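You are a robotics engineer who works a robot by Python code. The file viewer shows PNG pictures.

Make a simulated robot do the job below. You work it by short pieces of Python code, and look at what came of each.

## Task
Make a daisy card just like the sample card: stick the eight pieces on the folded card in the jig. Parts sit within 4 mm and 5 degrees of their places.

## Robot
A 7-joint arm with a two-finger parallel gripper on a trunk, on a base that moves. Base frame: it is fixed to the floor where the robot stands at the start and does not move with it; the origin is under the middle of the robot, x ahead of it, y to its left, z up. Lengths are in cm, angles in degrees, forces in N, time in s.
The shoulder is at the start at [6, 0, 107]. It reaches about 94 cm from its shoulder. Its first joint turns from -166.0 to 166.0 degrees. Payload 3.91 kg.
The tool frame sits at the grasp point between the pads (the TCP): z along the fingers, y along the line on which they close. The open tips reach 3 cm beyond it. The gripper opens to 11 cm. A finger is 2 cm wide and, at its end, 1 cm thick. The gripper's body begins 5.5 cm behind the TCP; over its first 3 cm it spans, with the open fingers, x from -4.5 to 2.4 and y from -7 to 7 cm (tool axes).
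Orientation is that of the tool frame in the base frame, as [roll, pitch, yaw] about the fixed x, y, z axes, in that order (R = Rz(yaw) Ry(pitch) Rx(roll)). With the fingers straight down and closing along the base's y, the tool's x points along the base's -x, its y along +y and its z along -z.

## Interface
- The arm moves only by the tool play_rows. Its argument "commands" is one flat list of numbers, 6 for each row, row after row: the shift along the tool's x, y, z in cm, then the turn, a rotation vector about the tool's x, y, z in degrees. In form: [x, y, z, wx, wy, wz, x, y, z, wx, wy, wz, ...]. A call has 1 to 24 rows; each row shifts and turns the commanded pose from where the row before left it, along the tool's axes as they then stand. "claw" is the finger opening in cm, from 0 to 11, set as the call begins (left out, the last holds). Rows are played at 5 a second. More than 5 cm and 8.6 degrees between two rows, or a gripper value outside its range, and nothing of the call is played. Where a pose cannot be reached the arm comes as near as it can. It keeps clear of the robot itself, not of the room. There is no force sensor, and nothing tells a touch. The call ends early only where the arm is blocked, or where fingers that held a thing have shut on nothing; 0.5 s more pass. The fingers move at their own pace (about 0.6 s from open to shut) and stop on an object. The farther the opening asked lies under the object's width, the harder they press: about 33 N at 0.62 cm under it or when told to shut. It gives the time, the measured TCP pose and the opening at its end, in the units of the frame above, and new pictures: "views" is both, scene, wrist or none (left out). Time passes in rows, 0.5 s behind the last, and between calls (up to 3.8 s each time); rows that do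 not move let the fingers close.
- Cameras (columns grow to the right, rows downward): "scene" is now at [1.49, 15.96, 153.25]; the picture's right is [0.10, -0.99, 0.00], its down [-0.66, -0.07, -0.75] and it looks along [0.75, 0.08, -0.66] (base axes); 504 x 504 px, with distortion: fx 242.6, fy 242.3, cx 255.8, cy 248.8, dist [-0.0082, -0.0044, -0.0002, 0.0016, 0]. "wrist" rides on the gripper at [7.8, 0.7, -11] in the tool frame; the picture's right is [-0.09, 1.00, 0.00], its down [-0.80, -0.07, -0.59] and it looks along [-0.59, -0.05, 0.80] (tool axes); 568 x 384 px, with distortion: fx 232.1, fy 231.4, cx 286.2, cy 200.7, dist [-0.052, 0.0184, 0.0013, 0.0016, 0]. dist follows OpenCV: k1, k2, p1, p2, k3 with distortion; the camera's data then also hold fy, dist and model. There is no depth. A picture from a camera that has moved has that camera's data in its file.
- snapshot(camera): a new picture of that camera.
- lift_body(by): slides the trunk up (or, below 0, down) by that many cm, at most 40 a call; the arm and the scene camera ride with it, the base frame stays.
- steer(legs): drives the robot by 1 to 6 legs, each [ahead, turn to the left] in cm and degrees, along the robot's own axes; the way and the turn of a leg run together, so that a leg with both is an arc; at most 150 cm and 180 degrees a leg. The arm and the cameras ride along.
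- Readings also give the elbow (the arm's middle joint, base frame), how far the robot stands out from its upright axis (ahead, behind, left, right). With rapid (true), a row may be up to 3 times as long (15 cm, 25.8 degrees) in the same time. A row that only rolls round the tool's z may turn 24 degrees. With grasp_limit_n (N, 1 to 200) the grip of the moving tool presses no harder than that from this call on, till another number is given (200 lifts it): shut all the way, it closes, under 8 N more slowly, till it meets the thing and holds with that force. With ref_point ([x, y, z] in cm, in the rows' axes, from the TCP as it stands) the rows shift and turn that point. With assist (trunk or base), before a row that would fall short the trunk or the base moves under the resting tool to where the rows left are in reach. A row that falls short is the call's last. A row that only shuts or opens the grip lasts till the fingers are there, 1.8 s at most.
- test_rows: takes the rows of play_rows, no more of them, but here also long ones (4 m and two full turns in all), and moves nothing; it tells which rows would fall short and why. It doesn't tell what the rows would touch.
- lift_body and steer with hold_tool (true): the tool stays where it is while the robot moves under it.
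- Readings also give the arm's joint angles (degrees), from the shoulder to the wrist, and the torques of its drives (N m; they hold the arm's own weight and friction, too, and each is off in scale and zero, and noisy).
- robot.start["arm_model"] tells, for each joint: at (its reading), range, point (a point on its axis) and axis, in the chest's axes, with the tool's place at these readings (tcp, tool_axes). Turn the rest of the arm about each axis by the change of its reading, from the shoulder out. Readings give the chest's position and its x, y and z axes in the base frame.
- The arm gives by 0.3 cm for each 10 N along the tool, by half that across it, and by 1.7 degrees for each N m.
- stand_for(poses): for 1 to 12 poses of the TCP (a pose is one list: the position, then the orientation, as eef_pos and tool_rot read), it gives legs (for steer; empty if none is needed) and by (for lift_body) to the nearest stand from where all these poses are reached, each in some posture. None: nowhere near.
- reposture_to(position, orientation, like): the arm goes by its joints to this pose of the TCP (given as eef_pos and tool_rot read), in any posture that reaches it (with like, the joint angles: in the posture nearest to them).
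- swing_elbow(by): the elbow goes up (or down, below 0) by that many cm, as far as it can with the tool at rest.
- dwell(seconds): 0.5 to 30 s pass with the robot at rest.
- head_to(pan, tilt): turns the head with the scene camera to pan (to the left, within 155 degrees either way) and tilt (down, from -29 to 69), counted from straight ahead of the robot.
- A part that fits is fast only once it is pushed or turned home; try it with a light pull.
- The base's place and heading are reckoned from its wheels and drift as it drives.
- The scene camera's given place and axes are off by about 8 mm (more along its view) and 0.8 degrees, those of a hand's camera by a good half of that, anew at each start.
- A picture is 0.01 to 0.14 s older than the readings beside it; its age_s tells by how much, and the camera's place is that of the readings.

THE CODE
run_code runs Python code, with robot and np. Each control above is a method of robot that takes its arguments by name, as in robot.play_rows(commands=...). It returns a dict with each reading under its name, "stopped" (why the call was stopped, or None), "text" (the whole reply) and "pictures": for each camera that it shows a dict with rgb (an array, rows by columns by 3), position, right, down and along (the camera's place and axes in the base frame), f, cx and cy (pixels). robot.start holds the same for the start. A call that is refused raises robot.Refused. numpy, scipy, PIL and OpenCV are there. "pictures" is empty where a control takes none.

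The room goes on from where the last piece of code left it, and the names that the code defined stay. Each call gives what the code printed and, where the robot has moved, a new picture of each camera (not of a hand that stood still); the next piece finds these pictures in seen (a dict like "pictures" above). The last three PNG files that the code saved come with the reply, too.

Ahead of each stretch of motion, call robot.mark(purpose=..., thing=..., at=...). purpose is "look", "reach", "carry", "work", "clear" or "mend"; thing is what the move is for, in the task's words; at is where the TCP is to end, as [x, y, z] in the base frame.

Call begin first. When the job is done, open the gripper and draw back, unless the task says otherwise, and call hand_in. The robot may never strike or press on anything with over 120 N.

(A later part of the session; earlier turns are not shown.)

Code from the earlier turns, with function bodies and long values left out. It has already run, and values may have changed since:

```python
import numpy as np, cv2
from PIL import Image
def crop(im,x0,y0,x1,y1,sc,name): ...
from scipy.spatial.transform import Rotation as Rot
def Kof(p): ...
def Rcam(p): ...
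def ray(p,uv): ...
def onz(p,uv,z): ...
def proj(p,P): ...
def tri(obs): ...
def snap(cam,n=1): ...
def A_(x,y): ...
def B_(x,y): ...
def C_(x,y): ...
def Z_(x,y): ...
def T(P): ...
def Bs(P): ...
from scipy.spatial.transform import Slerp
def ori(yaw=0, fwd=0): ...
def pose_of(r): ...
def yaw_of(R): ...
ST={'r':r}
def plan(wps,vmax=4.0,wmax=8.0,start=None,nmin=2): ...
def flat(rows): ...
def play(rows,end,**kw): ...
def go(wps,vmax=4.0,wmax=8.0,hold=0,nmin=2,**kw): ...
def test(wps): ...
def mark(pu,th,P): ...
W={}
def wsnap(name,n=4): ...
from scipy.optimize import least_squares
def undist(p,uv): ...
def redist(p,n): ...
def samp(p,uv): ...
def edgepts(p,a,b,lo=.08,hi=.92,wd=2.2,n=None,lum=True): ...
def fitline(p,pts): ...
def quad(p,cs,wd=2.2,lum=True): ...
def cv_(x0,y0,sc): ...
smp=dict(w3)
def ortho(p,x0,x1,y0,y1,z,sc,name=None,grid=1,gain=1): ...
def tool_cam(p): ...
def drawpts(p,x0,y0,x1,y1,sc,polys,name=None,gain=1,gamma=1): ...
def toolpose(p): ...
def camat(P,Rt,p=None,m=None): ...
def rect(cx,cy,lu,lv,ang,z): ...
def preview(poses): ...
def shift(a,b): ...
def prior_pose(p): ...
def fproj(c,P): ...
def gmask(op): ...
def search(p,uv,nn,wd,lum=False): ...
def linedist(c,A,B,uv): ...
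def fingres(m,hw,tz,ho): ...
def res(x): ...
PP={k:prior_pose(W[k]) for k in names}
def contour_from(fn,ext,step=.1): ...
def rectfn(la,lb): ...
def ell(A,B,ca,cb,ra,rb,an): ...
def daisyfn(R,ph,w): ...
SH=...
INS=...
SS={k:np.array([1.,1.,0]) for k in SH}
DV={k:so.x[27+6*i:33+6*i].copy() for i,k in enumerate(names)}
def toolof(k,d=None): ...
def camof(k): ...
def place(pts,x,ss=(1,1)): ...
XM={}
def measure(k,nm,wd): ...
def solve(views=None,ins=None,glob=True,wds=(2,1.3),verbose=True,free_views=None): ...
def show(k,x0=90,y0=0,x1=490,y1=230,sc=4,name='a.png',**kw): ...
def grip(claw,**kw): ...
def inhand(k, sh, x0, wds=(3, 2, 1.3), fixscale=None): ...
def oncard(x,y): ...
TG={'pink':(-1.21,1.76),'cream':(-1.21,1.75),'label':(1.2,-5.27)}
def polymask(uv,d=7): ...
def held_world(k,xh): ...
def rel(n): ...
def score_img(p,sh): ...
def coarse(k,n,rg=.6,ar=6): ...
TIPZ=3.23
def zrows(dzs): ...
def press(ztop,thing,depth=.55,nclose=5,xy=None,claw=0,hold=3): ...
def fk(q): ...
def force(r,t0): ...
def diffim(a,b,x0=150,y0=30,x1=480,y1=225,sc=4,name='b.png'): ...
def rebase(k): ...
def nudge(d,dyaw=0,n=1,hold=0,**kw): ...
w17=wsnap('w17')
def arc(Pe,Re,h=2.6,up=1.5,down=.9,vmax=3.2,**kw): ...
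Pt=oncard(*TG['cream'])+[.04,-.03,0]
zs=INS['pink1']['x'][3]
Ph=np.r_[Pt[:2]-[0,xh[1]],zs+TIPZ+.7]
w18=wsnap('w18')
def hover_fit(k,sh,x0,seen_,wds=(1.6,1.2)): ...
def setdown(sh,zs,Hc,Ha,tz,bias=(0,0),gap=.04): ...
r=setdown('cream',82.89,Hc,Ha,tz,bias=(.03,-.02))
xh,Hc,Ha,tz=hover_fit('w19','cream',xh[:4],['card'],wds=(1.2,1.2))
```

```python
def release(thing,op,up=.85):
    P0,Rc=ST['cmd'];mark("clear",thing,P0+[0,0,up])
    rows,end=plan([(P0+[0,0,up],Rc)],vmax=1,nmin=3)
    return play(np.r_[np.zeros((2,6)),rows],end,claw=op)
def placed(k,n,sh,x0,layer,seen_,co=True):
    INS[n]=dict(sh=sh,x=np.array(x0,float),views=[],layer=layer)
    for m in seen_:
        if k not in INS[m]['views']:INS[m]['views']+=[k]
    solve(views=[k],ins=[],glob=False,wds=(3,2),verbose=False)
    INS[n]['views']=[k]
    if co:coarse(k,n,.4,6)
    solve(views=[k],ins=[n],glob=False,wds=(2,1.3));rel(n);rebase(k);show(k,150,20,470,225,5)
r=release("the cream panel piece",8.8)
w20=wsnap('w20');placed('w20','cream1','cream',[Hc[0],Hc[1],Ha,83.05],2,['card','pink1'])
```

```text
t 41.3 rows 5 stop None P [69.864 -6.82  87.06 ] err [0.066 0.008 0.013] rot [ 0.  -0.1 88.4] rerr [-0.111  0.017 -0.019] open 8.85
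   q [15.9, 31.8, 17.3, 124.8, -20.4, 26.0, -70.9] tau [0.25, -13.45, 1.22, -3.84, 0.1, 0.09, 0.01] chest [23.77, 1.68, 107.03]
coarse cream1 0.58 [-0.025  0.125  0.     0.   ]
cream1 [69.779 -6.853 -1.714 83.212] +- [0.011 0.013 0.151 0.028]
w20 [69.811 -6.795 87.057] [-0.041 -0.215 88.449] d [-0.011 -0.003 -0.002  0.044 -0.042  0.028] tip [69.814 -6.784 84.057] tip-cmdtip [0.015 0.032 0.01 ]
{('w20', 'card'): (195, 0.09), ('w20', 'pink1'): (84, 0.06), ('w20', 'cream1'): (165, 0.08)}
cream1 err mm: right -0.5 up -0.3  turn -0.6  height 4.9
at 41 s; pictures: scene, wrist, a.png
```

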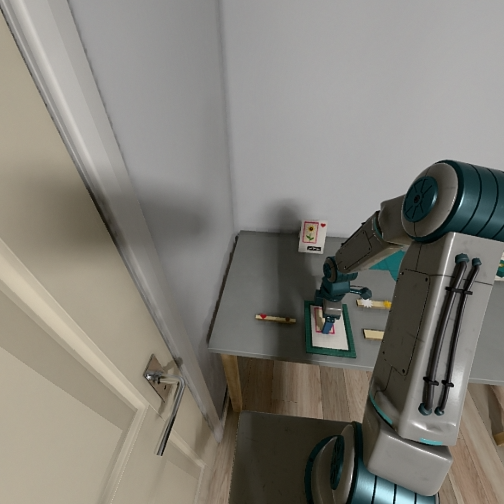

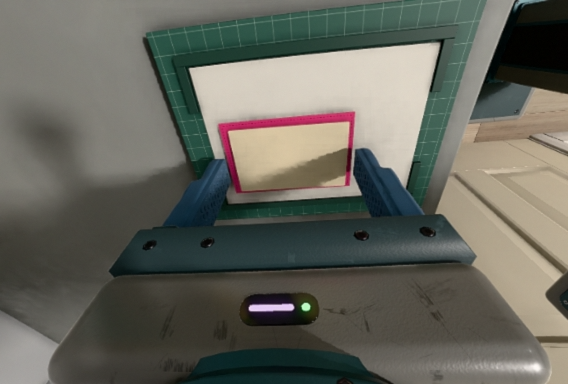

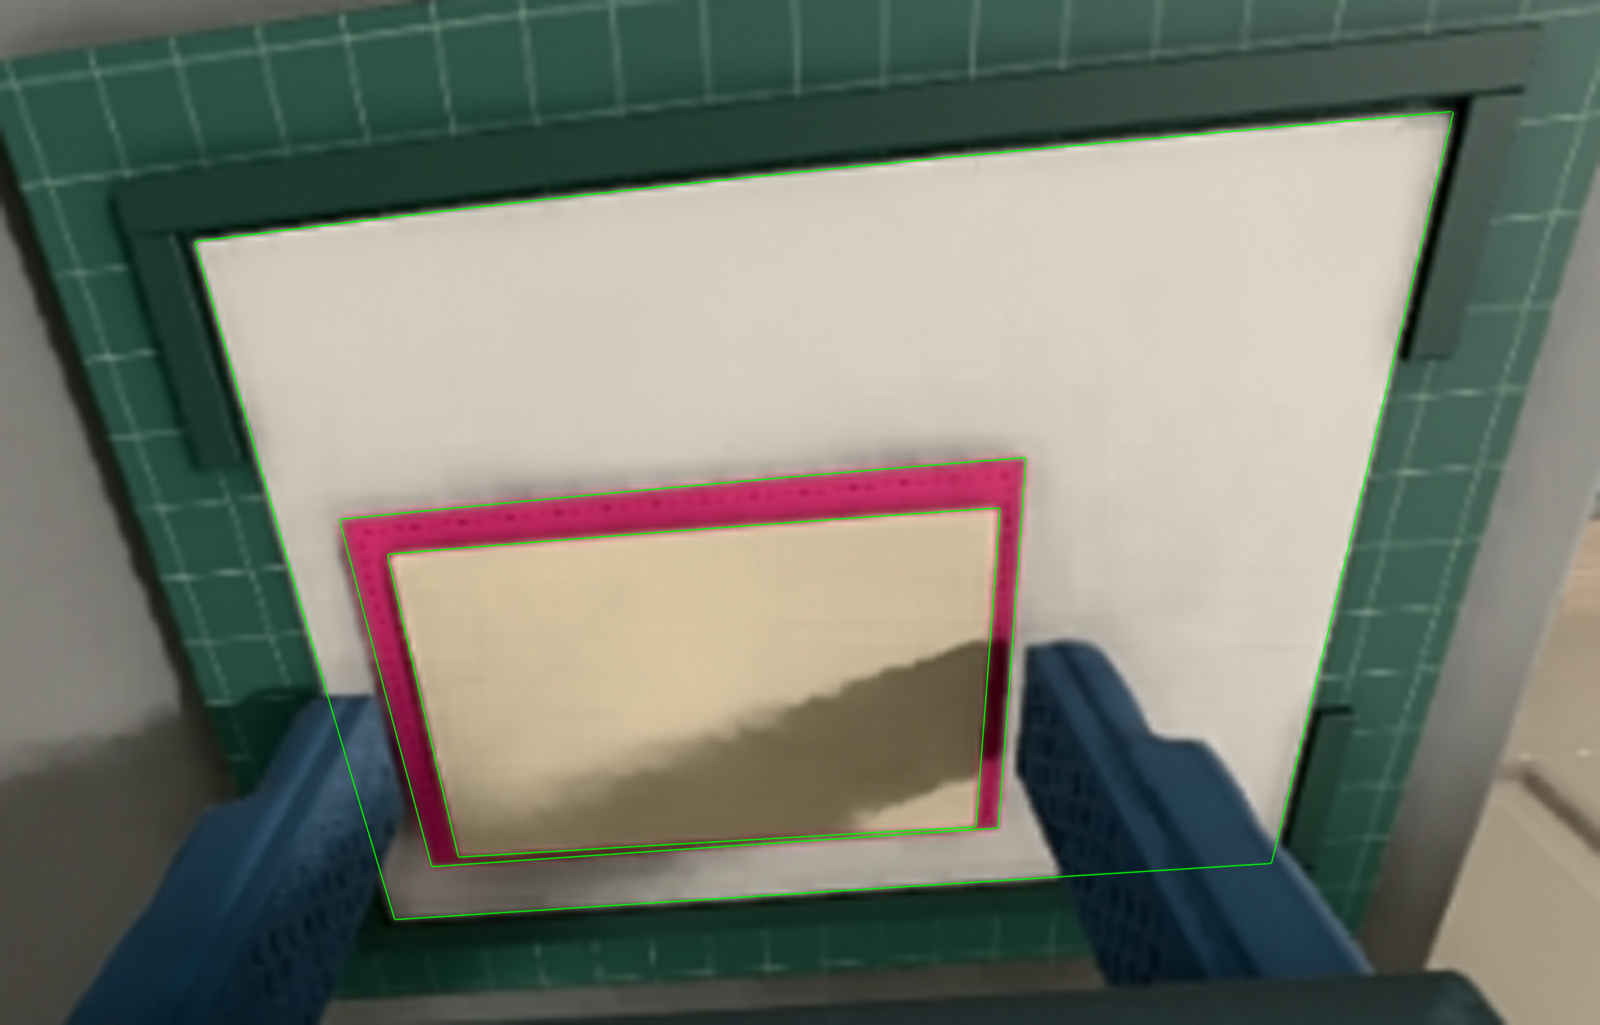

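```python
r=press(83.18,"the cream panel piece",nclose=4,hold=2)
w21=wsnap('w21')
for n in('card','pink1','cream1'):INS[n]['views']+=['w21']
solve(views=['w21'],ins=['cream1'],glob=False,wds=(2,1.3));rel('cream1');show('w21',150,20,470,225,5)
# stem outline
def stemfn(A,B): return rectfn(3.6,.3)(A,B)|ell(A,B,.24,.77,1.0,.38,56)|ell(A,B,-.46,-.77,1.0,.38,-56)
SH['stem']=contour_from(stemfn,2.2,.08);SS['stem']=np.array([1.,1,0])
INS['stem0']=dict(sh='stem',x=np.array([77.97,-35.72,-1.1,83.23]),views=['w16','w17'])
solve(views=['w16','w17'],ins=['stem0'],glob=False,free_views=[]);show('w17',50,70,150,145,12,'b.png');
```

```text
t 43.6 rows 9 stop None P [69.621 -6.538 86.46 ] err [-0.19   0.258  0.63 ] rot [-0.2  0.  88.3] rerr [-0.22  -0.153 -0.149] open 3.48
   q [14.9, 32.7, 16.3, 124.9, -21.2, 24.9, -69.9] tau [-0.27, -8.14, 0.59, -2.31, 0.01, -0.97, 0.04] chest [23.81, 1.67, 106.93]
force est [-3.8 -0.7 17.2]
cream1 [69.779 -6.684 -1.497 83.205] +- [0.01  0.014 0.155 0.028]
w21 [69.561 -6.551 86.395] [-0.22  -0.053 88.273] d [-0.145 -0.004 -0.038  0.011 -0.067 -0.079] tip [69.572 -6.549 83.395] tip-cmdtip [-0.242  0.235  0.565]
{('w21', 'card'): (139, 0.14), ('w21', 'pink1'): (24, 0.06), ('w21', 'cream1'): (98, 0.07)}
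cream1 err mm: right -2.2 up -0.3  turn -0.4  height 4.8
stem0 [ 77.732 -35.77   -1.146  83.51 ] +- [0.066 0.013 0.195 0.079]
{('w16', 'cream0'): (165, 0.14), ('w16', 'label0'): (111, 0.1), ('w17', 'label0'): (109, 0.1), ('w16', 'yellow0'): (114, 0.12), ('w17', 'yellow0'): (146, 0.12), ('w16', 'stem0'): (150, 0.2), ('w17', 'stem0'): (156, 0.21)}
at 45 s; pictures: scene, wrist, a.png, b.png
```

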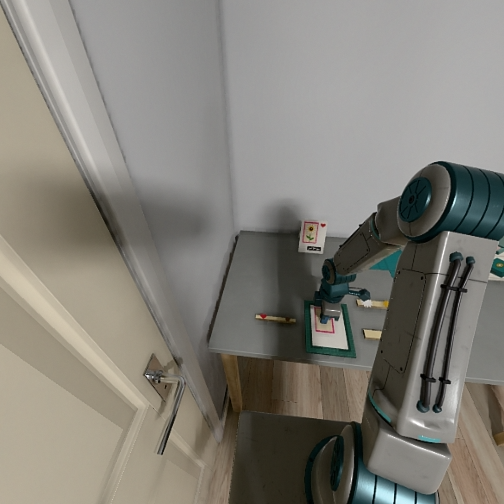

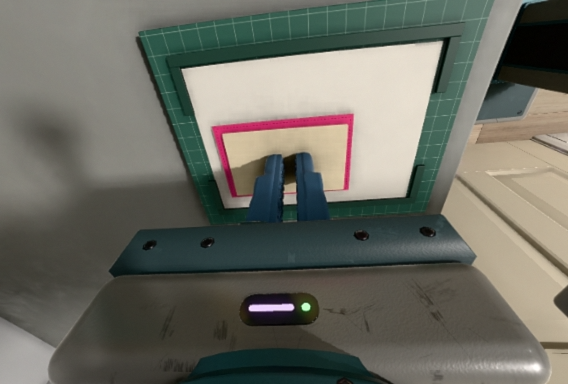

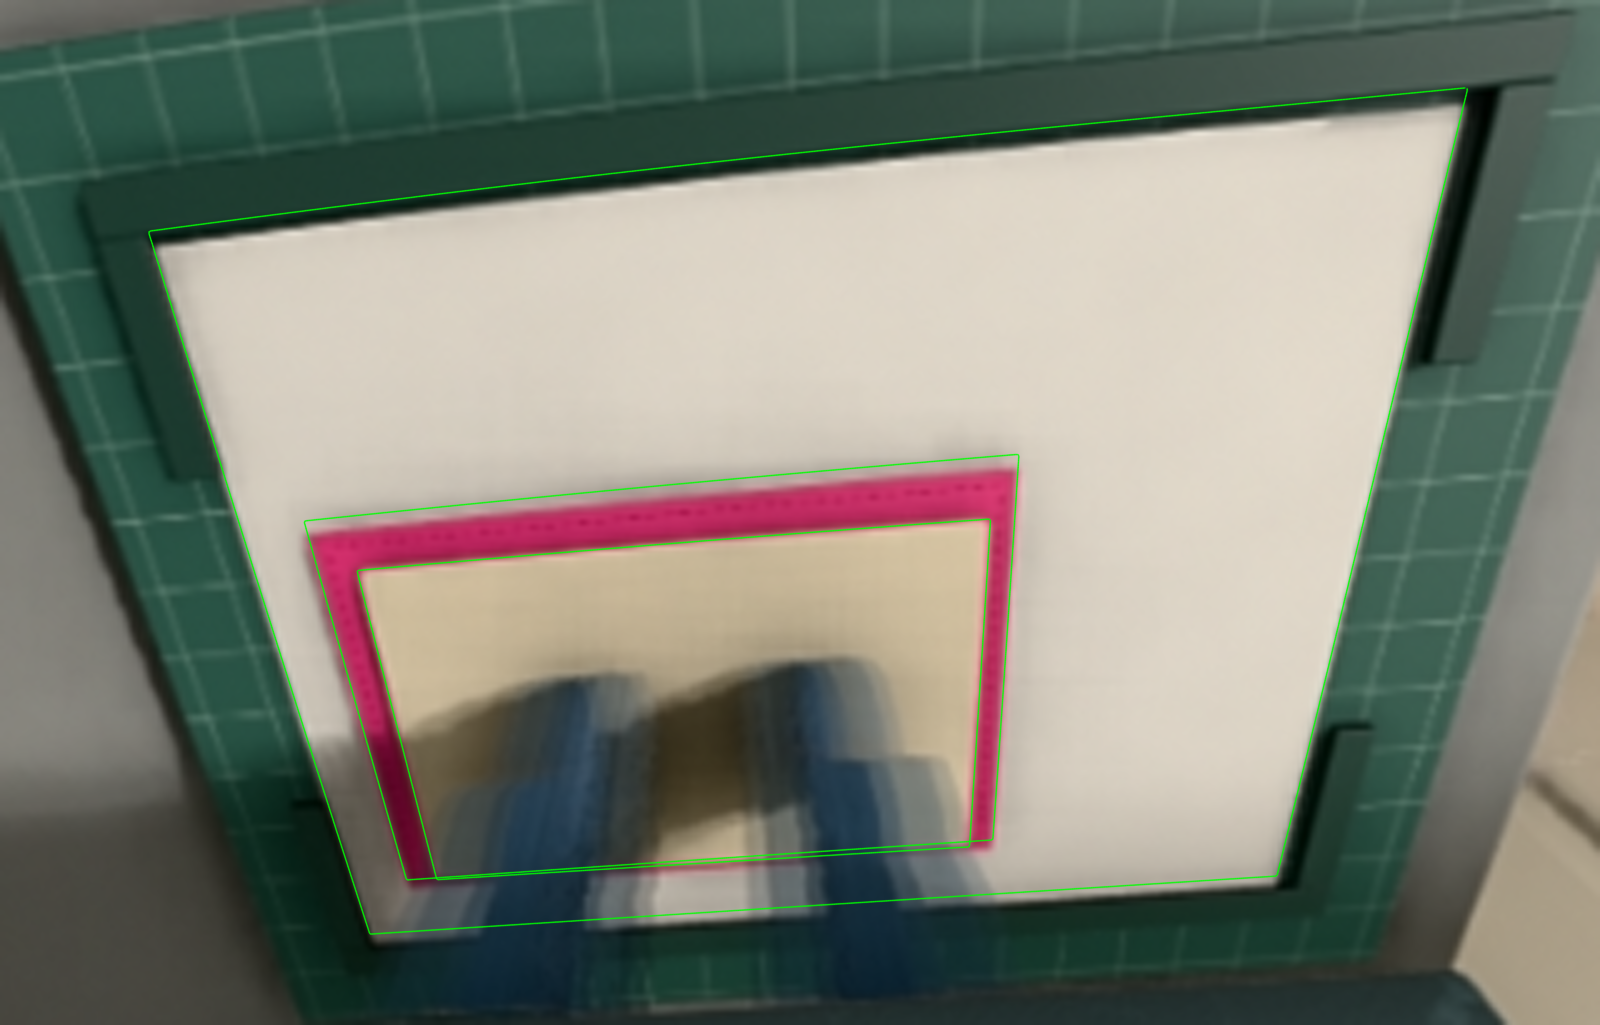

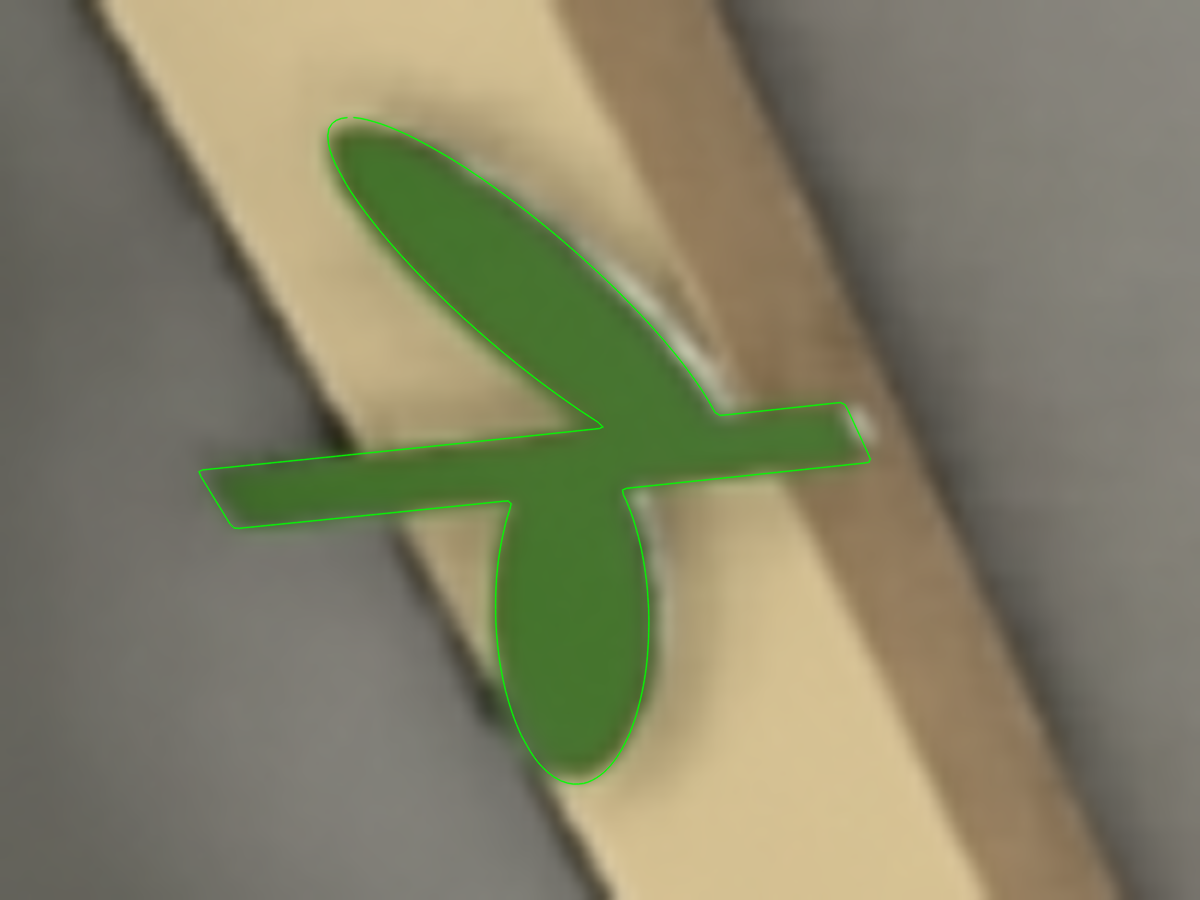

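```python
w22=wsnap('w22');w22['r']=dict(w22['r']);w22['r']['opening']=1.0
for n in('card','pink1','cream1'):INS[n]['views'].remove('w21');INS[n]['views']+=['w22']
INS['cream1']['x']=np.array([69.779,-6.853,-1.6,83.21])
def localize(k,seen_,wds=(5,3.5,2,1.3)):
    # pose of the hand from known outlines, with loose position prior
    for n in seen_:
        if k not in INS[n]['views']:INS[n]['views']+=[k]
    if k not in PP:PP[k]=prior_pose(W[k])
    for wd in wds:
        M={n:measure(k,n,wd) for n in (seen_ if wd<2.5 or 'card' not in seen_ else ['card'])};M={a:b for a,b in M.items() if b is not None}
        def rs(d):
            c=camat(*toolof(k,d));o=[d[:3]/[.3,.3,.15],d[3:]/.15]
            for n,(pts,e,nn) in M.items():
                h=SS[INS[n]['sh']];q=((fproj(c,place(pts,INS[n]['x'],h))-e)*nn).sum(1)+h[2];cs=wd/2.6
                o.append(np.sign(q)*cs*np.sqrt(np.log1p((q/cs)**2))/.25*np.sqrt(min(1,16/len(q))))
            return np.concatenate(o)
        so=least_squares(rs,DV.get(k,np.zeros(6)));DV[k]=so.x
    P,Rt=toolof(k);print(k,'P',P,yaw_of(Rt),'d',DV[k],'cost',round(so.cost,1),{a:len(b[0]) for a,b in M.items()},'tip-cmd',P+3*Rt[:,2]-W[k]['cmd'][0]-3*W[k]['cmd'][1][:,2])
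localize('w22',['card','pink1'])
solve(views=['w22'],ins=['cream1'],glob=False,free_views=[]);rel('cream1');show('w22',120,0,490,225,4)
INS['stem0']['x']=np.array([77.97,-35.72,-1.1,83.23])
def stemfn(A,B): return rectfn(3.6,.3)(A,B)|ell(A,B,.25,.76,.98,.37,56)|ell(A,B,-.46,-.76,.98,.37,-56)
SH['stem']=contour_from(stemfn,2.2,.08)
ortho(camof('w22'),58,78,-16,0,INS['card']['x'][3],60,'b.png',gain=1.15);
```

```text
w22 P [69.552 -6.705 86.415] [-0.287 -0.013 88.33 ] d [-0.121 -0.126 -0.03   0.015 -0.097  0.044] cost 6.4 {'card': 205, 'pink1': 122} tip-cmd [-0.247  0.079  0.585]
cream1 [69.786 -6.853 -1.642 83.216] +- [0.007 0.01  0.135 0.023]
{('w22', 'card'): (205, 0.13), ('w22', 'pink1'): (122, 0.05), ('w22', 'cream1'): (112, 0.06)}
cream1 err mm: right -0.5 up -0.2  turn -0.6  height 4.9
at 45 s; pictures: a.png, b.png
```

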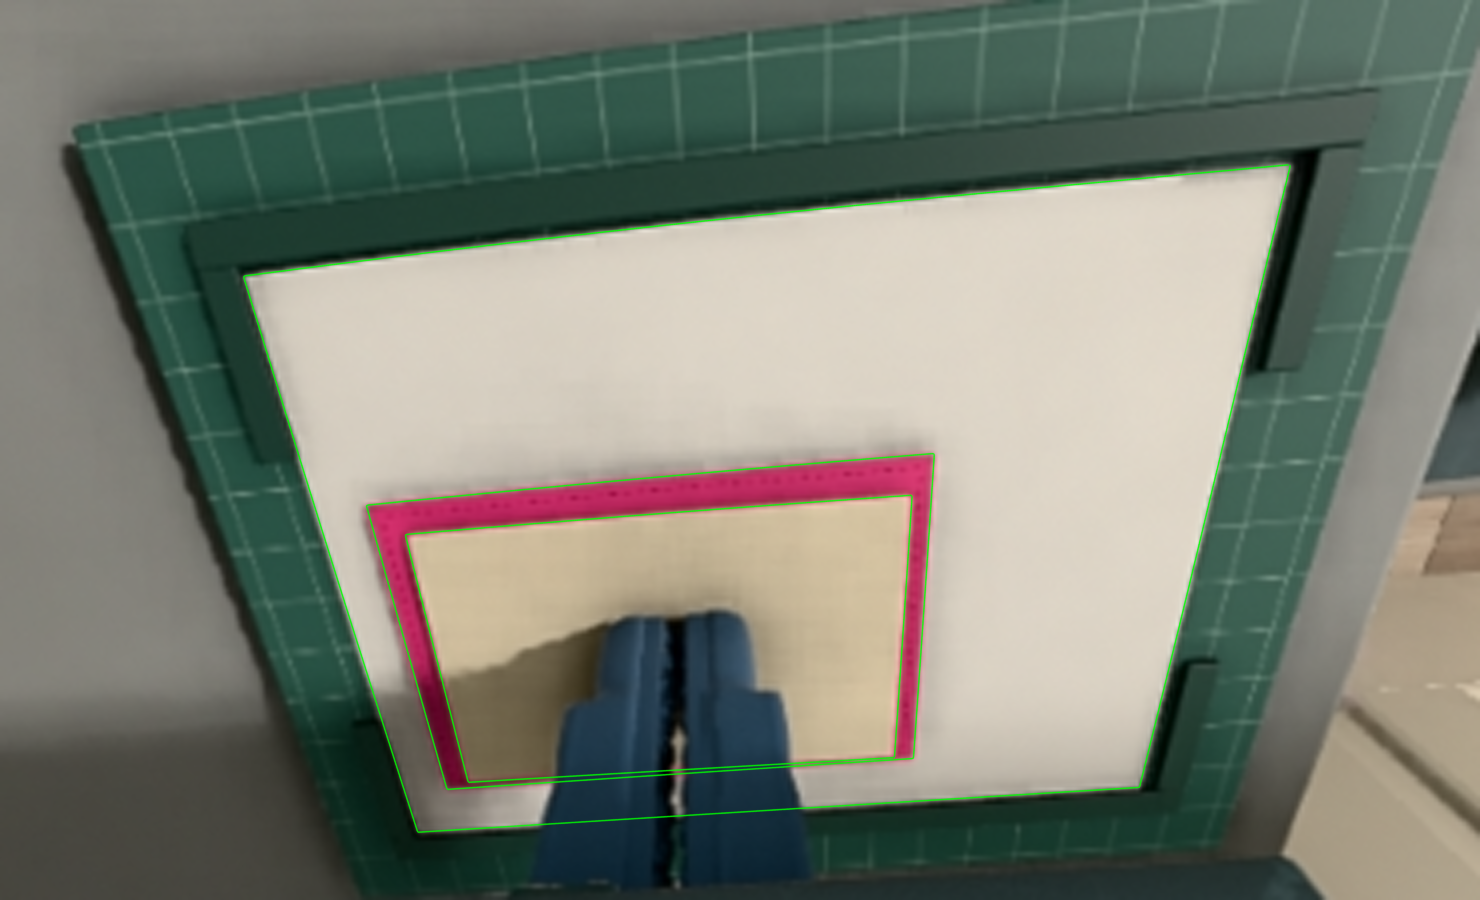

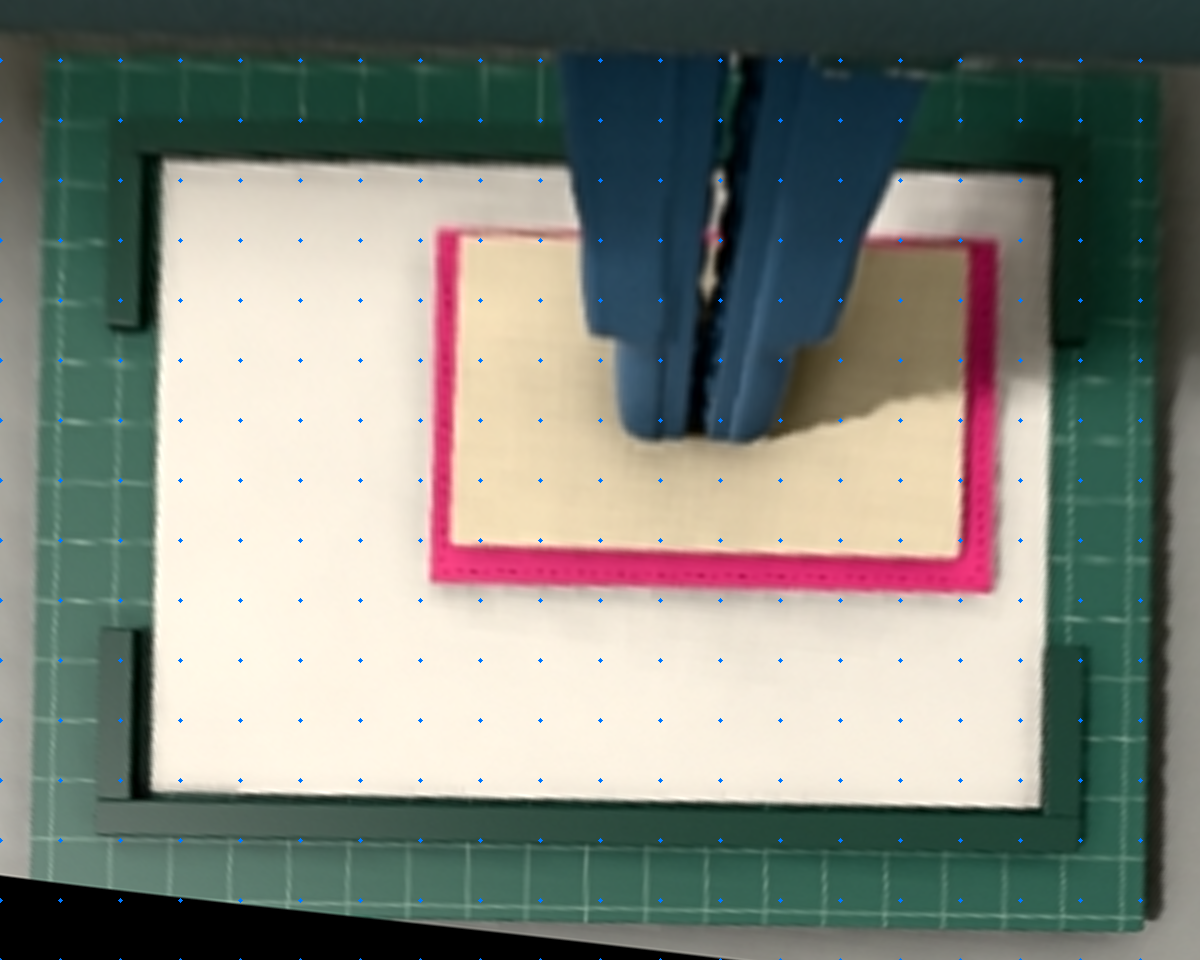

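```python
x=INS['stem0']['x'];Pg=np.r_[x[:2],x[3]+TIPZ-.28]
mark("reach","the stem piece",Pg)
r=arc(Pg+[0,0,1.0],ori(88.9),h=4.2,up=2.0,down=.8,vmax=4.2,claw=4.7,grasp_limit_n=200)
w23=wsnap('w23')
localize('w23',['label0','yellow0'])
INS['stem0']['views']+=['w23'];coarse('w23','stem0',.4,4)
solve(views=['w16','w17','w23'],ins=['stem0'],glob=False,free_views=[]);rebase('w23');show('w23',190,60,530,230,4)
print(toolof('w23')[0],INS['stem0']['x'])
```

```text
t 47.4 rows 10 stop None P [ 77.959 -35.532  87.37 ] err [-0.011  0.188  0.19 ] rot [ 0.   0.2 88.8] rerr [-0.2    0.004 -0.1  ] open 4.64
   q [43.6, 47.8, 18.0, 90.1, -18.9, 45.0, -106.4] tau [-0.37, -17.78, 1.65, -5.56, 0.0, -0.05, 0.07] chest [23.88, 1.75, 107.06]
w23 P [ 77.93  -35.551  87.278] [-0.041  0.124 88.742] d [-0.029  0.051 -0.037 -0.049 -0.018 -0.102] cost 11.0 {'label0': 121, 'yellow0': 21} tip-cmd [-0.038  0.163  0.098]
coarse stem0 0.69 [ 0.05  -0.025  0.     0.   ]
stem0 [ 77.954 -35.735  -1.06   83.261] +- [0.009 0.004 0.187 0.012]
{('w17', 'label0'): (109, 0.1), ('w23', 'label0'): (121, 0.1), ('w17', 'yellow0'): (146, 0.12), ('w23', 'yellow0'): (21, 0.18), ('w17', 'stem0'): (143, 0.34), ('w23', 'stem0'): (128, 0.25)}
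[ 77.93  -35.551  87.278] [ 77.954 -35.735  -1.06   83.261]
at 47 s; pictures: scene, wrist, a.png
```

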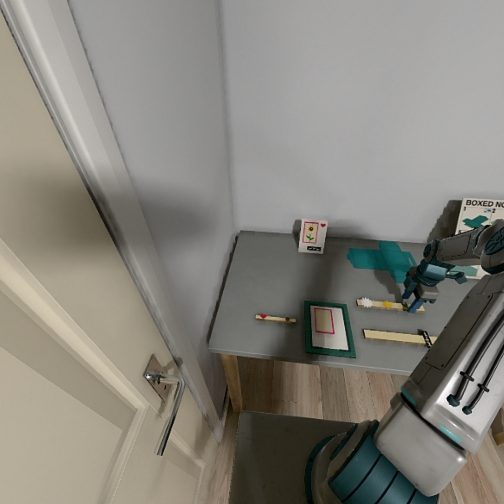

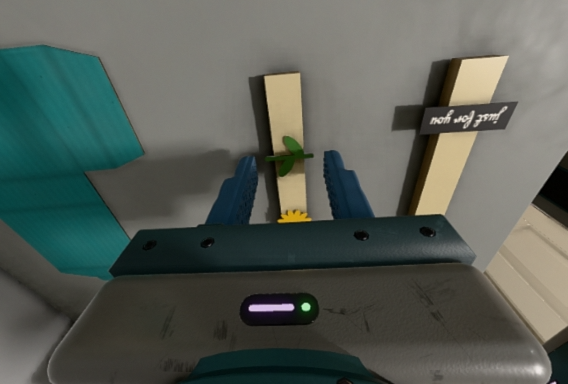

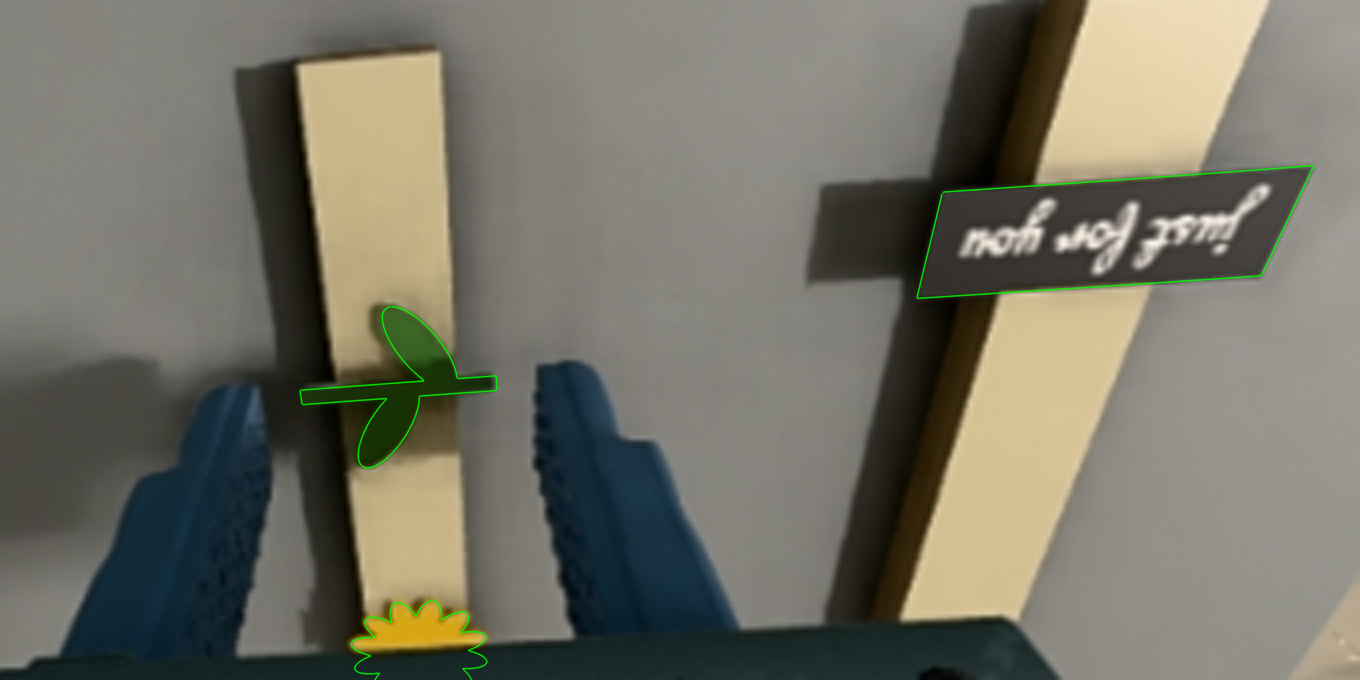

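```python
def descend_to(n,yaw,below=.29,op=None,z=None):
    x=INS[n]['x'];Rg=ori(yaw);Pg=np.r_[x[:2],(x[3] if z is None else z)+TIPZ-below]+.1*Rg[:,0]
    P0,Rc=ST['cmd'];R2=Rot.from_euler('z',yaw-yaw_of(Rc)[2],degrees=True).as_matrix()@Rc
    print('move',Pg-P0);assert np.linalg.norm(Pg-P0)<2.2
    return go([(Pg,R2)],vmax=1,nmin=3,**({} if op is None else dict(claw=op)))
r=descend_to('stem0',88.9,z=83.24,op=4.2)
r=grip(0,grasp_limit_n=3)
w24=wsnap('w24');localize('w24',['label0']);rebase('w24')
xh,pl=inhand('w24','stem',[0,.1,0,.06],wds=(2,1.3));drawpts(w24,230,110,350,220,10,[pl],'a.png',gamma=.8);
```

```text
move [ 0.022 -0.284 -1.098]
t 48.5 rows 3 stop None P [ 77.992 -35.965  86.09 ] err [ 0.04 -0.13 -0.09] rot [ 0.   0.2 88.9] rerr [-0.075  0.043 -0.   ] open 4.18
   q [43.5, 49.1, 17.6, 89.8, -19.3, 44.0, -106.4] tau [0.1, -18.52, 1.69, -5.37, 0.01, -0.07, 0.07] chest [23.88, 1.76, 107.06]
t 49.2 rows 1 stop None P [ 77.989 -35.974  86.07 ] err [ 0.037 -0.139 -0.11 ] rot [ 0.   0.2 88.9] rerr [-0.075  0.043 -0.   ] open 3.55
   q [43.5, 49.2, 17.6, 89.8, -19.3, 44.0, -106.4] tau [0.2, -18.72, 1.68, -5.29, 0.05, 0.04, 0.03] chest [23.88, 1.75, 107.06]
w24 P [ 77.857 -35.774  85.936] [-0.01   0.178 88.851] d [-0.113  0.106 -0.18  -0.044  0.026 -0.026] cost 5.5 {'label0': 121} tip-cmd [-0.096  0.058 -0.244]
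in hand stem [-0.03  -0.52   1.627  1.382 -5.44   1.519] 83 0.12
at 49 s; pictures: scene, wrist, a.png
```

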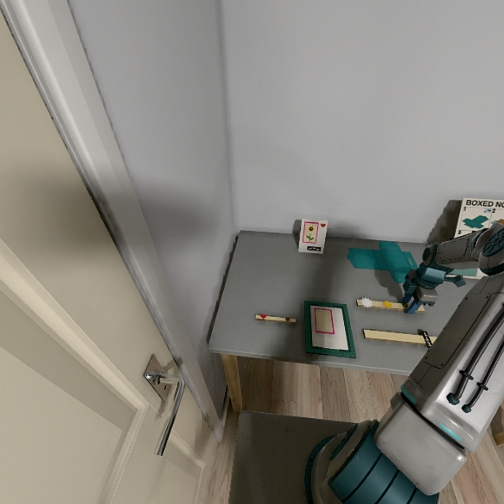

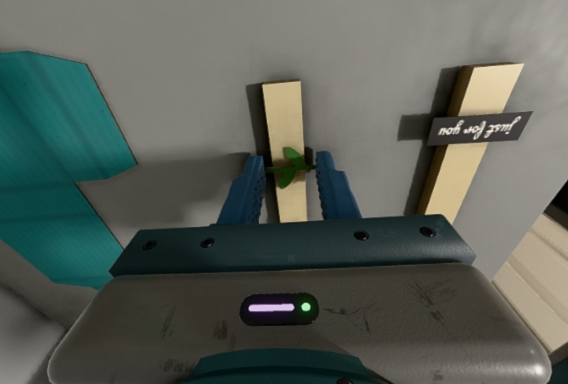

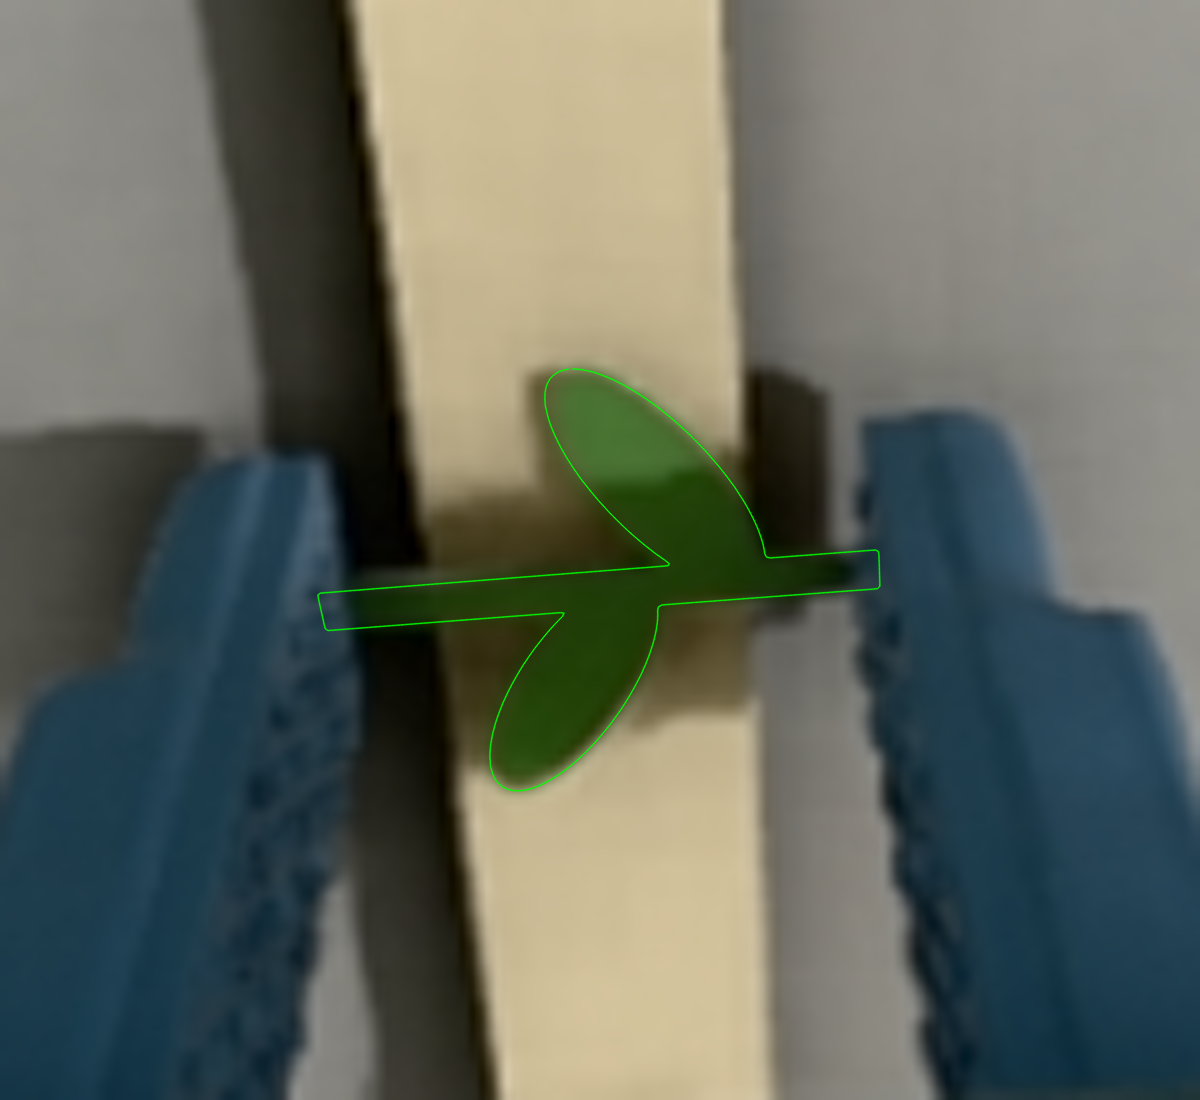

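```python
def inhand(k,sh,x0,wds=(2,1.3),zsig=.04,tsig=1.5):
    p=W[k];c=camat([0,0,3],ori(90),p);pts,nr,full=SH[sh];ss=SS[sh]
    x=np.r_[x0,0,0].astype(float);z0=x[3];m=cv2.erode(gmask(p['r']['opening']).astype(np.uint8),np.ones((3,3),np.uint8))>0
    def pl(q,x): return Rot.from_rotvec([x[4],x[5],0],degrees=True).apply(place(q,[0,0,x[2],0],ss))+[x[0],x[1],x[3]]
    for wd in wds:
        uv=fproj(c,pl(pts,x));tg=fproj(c,pl(pts+.01*np.c_[-nr[:,1],nr[:,0]],x))-uv
        nn=np.c_[tg[:,1],-tg[:,0]];nn/=np.linalg.norm(nn,axis=1,keepdims=True);nn*=np.sign((nn*(fproj(c,pl(pts+.01*nr,x))-uv)).sum(1))[:,None]
        ii=np.where(~m[np.round(uv[:,1]).astype(int),np.round(uv[:,0]).astype(int)])[0]
        e,ok=search(p,uv[ii],nn[ii],wd);ii=ii[ok];e=e[ok]
        def rs(x):
            d=((fproj(c,pl(pts[ii],x))-e)*nn[ii]).sum(1)+ss[2]
            return np.r_[np.sign(d)*.5*np.sqrt(np.log1p((d/.5)**2))/.25*np.sqrt(min(1,16/len(d))),(x[3]-z0)/zsig,x[4:]/tsig]
        so=least_squares(rs,x);x=so.x
    print('in hand',sh,x,len(ii),round(so.cost,1))
    return x,fproj(c,pl(full,x))
TG['stem']=(-1.21,-.33)
xh,pl=inhand('w24','stem',[0,.15,0,.16]);drawpts(w24,230,110,350,220,8,[pl],'b.png',gamma=.8)
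ST['cmd']=(np.array([77.96,-35.88,86.08]),toolof('w24')[1])
Pt=oncard(*TG['stem']);Ph=np.r_[Pt[:2]+[.15,.05]-xh[:2],83.2+TIPZ+.7]
mark("carry","the stem piece",Ph-[0,0,.7])
r=arc(Ph,ori(88.9),vmax=3.6)
w25=wsnap('w25')
def hover_fit(k,sh,x0,seen_,wds=(1.6,1.2),box=(120,10,490,225,4)):
    XM.pop(k,None);xh,pl=inhand(k,sh,x0,wds=wds);XM[k]=polymask(pl,5)
    localize(k,seen_);rebase(k)
    Hc,Ha,tz=held_world(k,xh);print('held',Hc,Ha,'tip',tz-.22,'target',oncard(*TG[sh]))
    c=camof(k);drawpts(W[k],*box,[pl]+[fproj(c,place(SH[INS[n]['sh']][2],INS[n]['x'],SS[INS[n]['sh']])) for n in seen_],'a.png')
    drawpts(W[k],230,110,350,220,8,[pl],'c.png',gamma=.8)
    return xh,Hc,Ha,tz-.22
ON=['card','pink1','cream1']
xh,Hc,Ha,tz=hover_fit('w25','stem',np.r_[xh[:3],.16],ON)
```

```text
in hand stem [-0.022  0.135 -0.592  0.178  1.147 -1.527] 84 12.6
t 51.8 rows 11 stop None P [67.878 -6.922 87.21 ] err [-0.023  0.023  0.08 ] rot [-0.1 -0.1 89.3] rerr [ 0.098 -0.102  0.4  ] open 3.55
   q [16.0, 29.8, 16.6, 128.5, -19.9, 23.9, -72.3] tau [0.54, -12.69, 1.21, -3.93, 0.13, 0.14, 0.01] chest [23.89, 1.78, 107.06]
in hand stem [-0.019  0.136 -0.821  0.18   1.291 -0.448] 93 13.1
w25 P [67.944 -6.998 87.241] [-0.067 -0.096 89.262] d [ 0.061 -0.076  0.042  0.012 -0.018  0.153] cost 12.9 {'card': 195, 'pink1': 104, 'cream1': 103} tip-cmd [ 0.047 -0.048  0.111]
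held [67.93  -6.857 84.421] -1.5594095283964946 tip 84.02098367141716 target [67.728 -6.86  82.724]
at 52 s; pictures: scene, wrist, b.png, a.png, c.png
```

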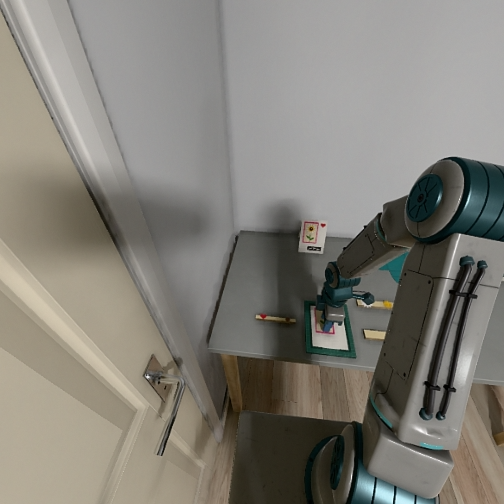

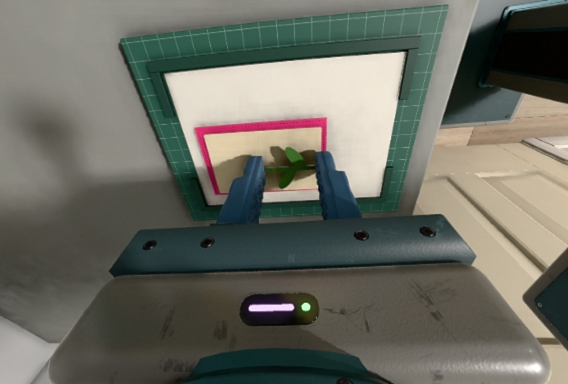

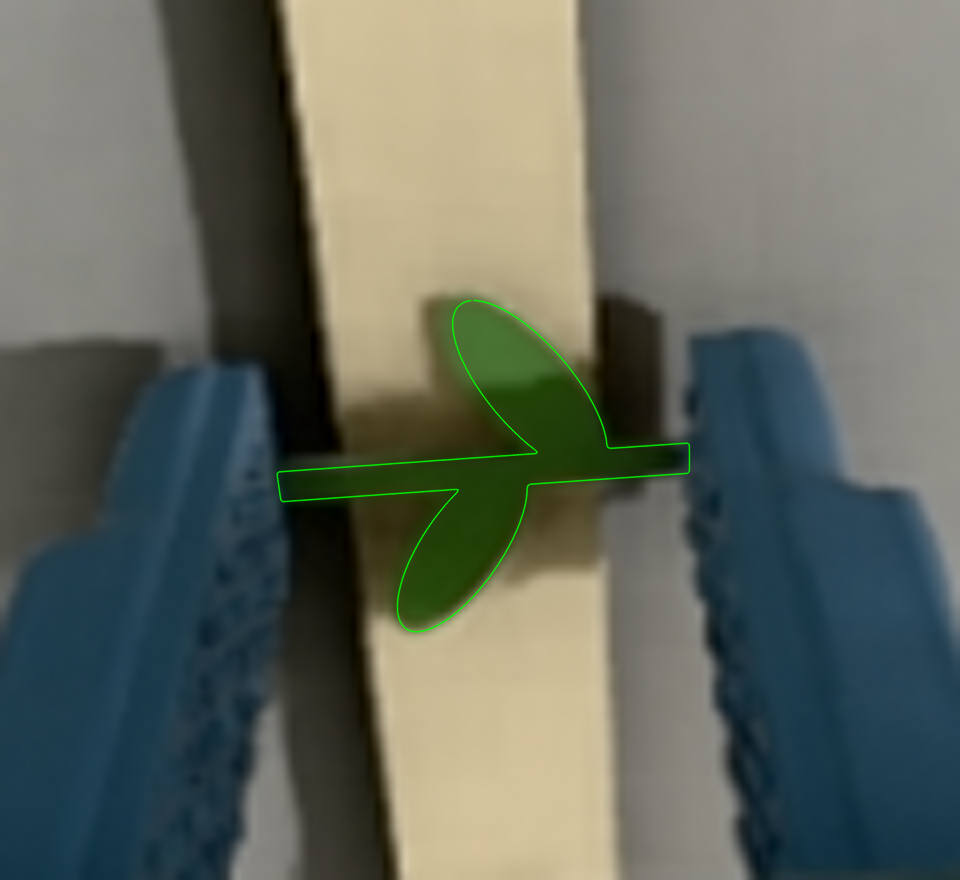

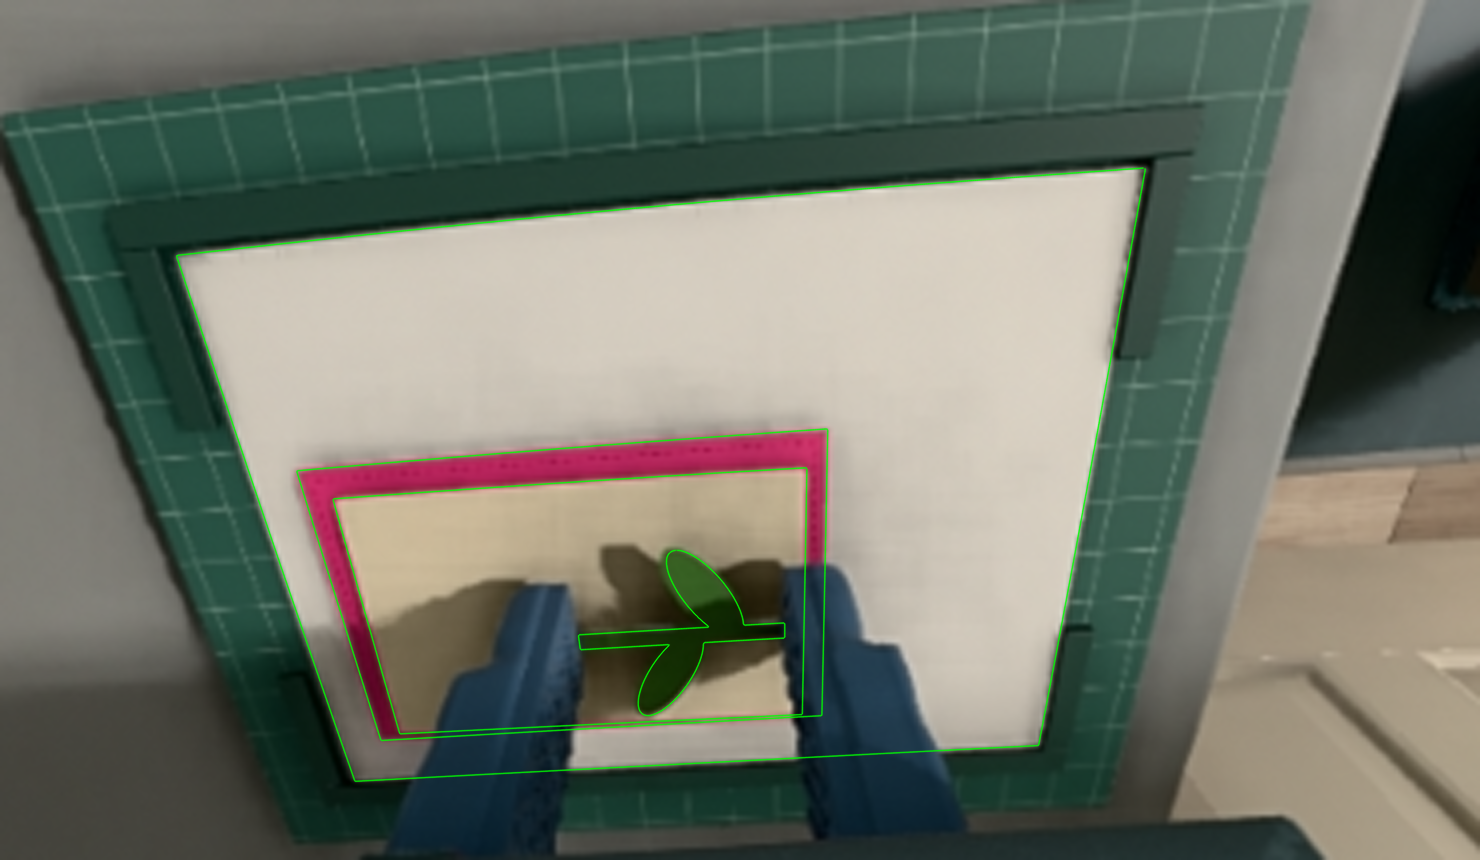

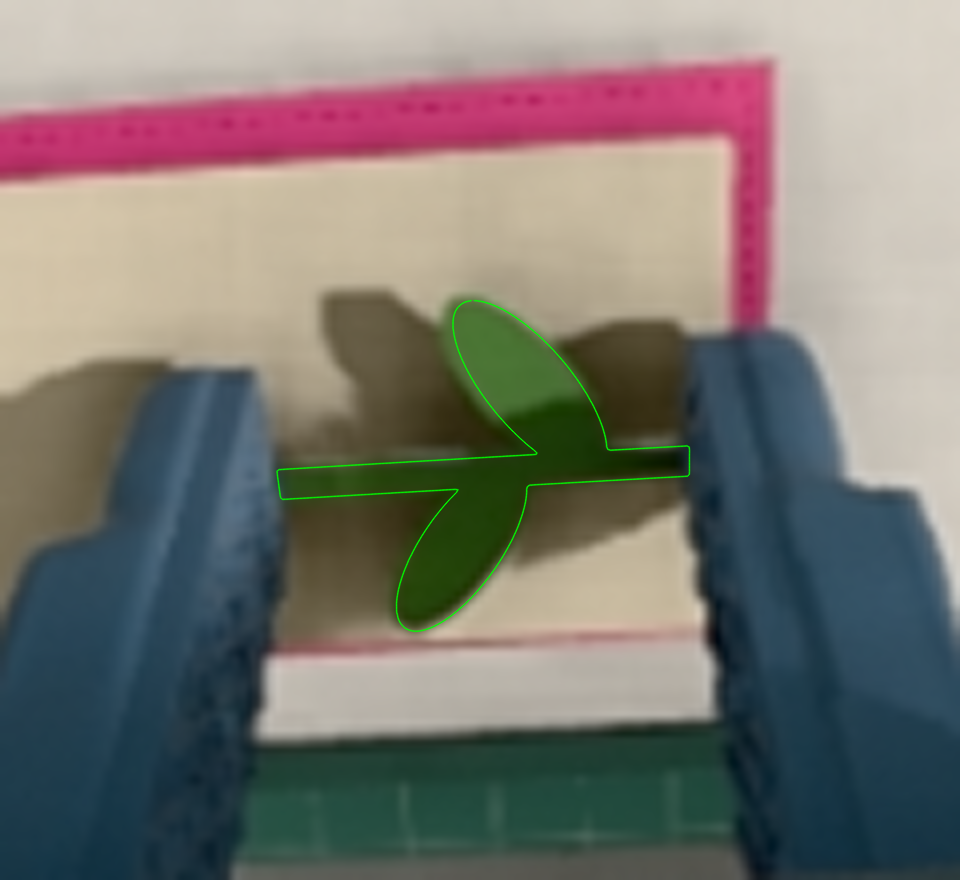

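```python
TG.update(pink=(-1.2,1.79),cream=(-1.2,1.79),stem=(-1.2,-.31),white=(-1.21,3.69),yellow=(-1.21,3.69),dot=(-1.21,3.69),label=(1.2,-5.2),heart=(3.5,5.2))
r=setdown('stem',83.2,Hc,Ha,tz,bias=(-.03,0),gap=.05)
w26=wsnap('w26');xh,Hc,Ha,tz=hover_fit('w26','stem',np.r_[xh[:3],.16],ON);print(force(r,w25['r']['joint torques']))
```

```text
move [-0.212 -0.014 -0.771] 0.47538810243137175
t 52.7 rows 3 stop None P [67.568 -6.87  86.41 ] err [-0.164  0.141 -0.06 ] rot [-0.1 -0.2 89.3] rerr [ 0.104 -0.034 -0.437] open 3.55
   q [15.3, 30.8, 15.8, 129.0, -20.6, 22.4, -71.6] tau [-0.1, -12.71, 0.72, -2.7, 0.05, 0.18, 0.07] chest [23.88, 1.77, 107.06]
in hand stem [0.03  0.112 0.694 0.189 2.461 0.007] 114 19.7
w26 P [67.679 -6.993 86.417] [-0.075 -0.174 89.292] d [ 0.024 -0.08  -0.033 -0.008  0.005 -0.181] cost 14.9 {'card': 195, 'pink1': 107, 'cream1': 109} tip-cmd [-0.053  0.023 -0.053]
held [67.713 -6.872 83.607] -0.014694478408756262 tip 83.19744171639677 target [67.748 -6.871 82.724]
[0.9 0.2 1.2]
at 53 s; pictures: scene, wrist, a.png, c.png
```

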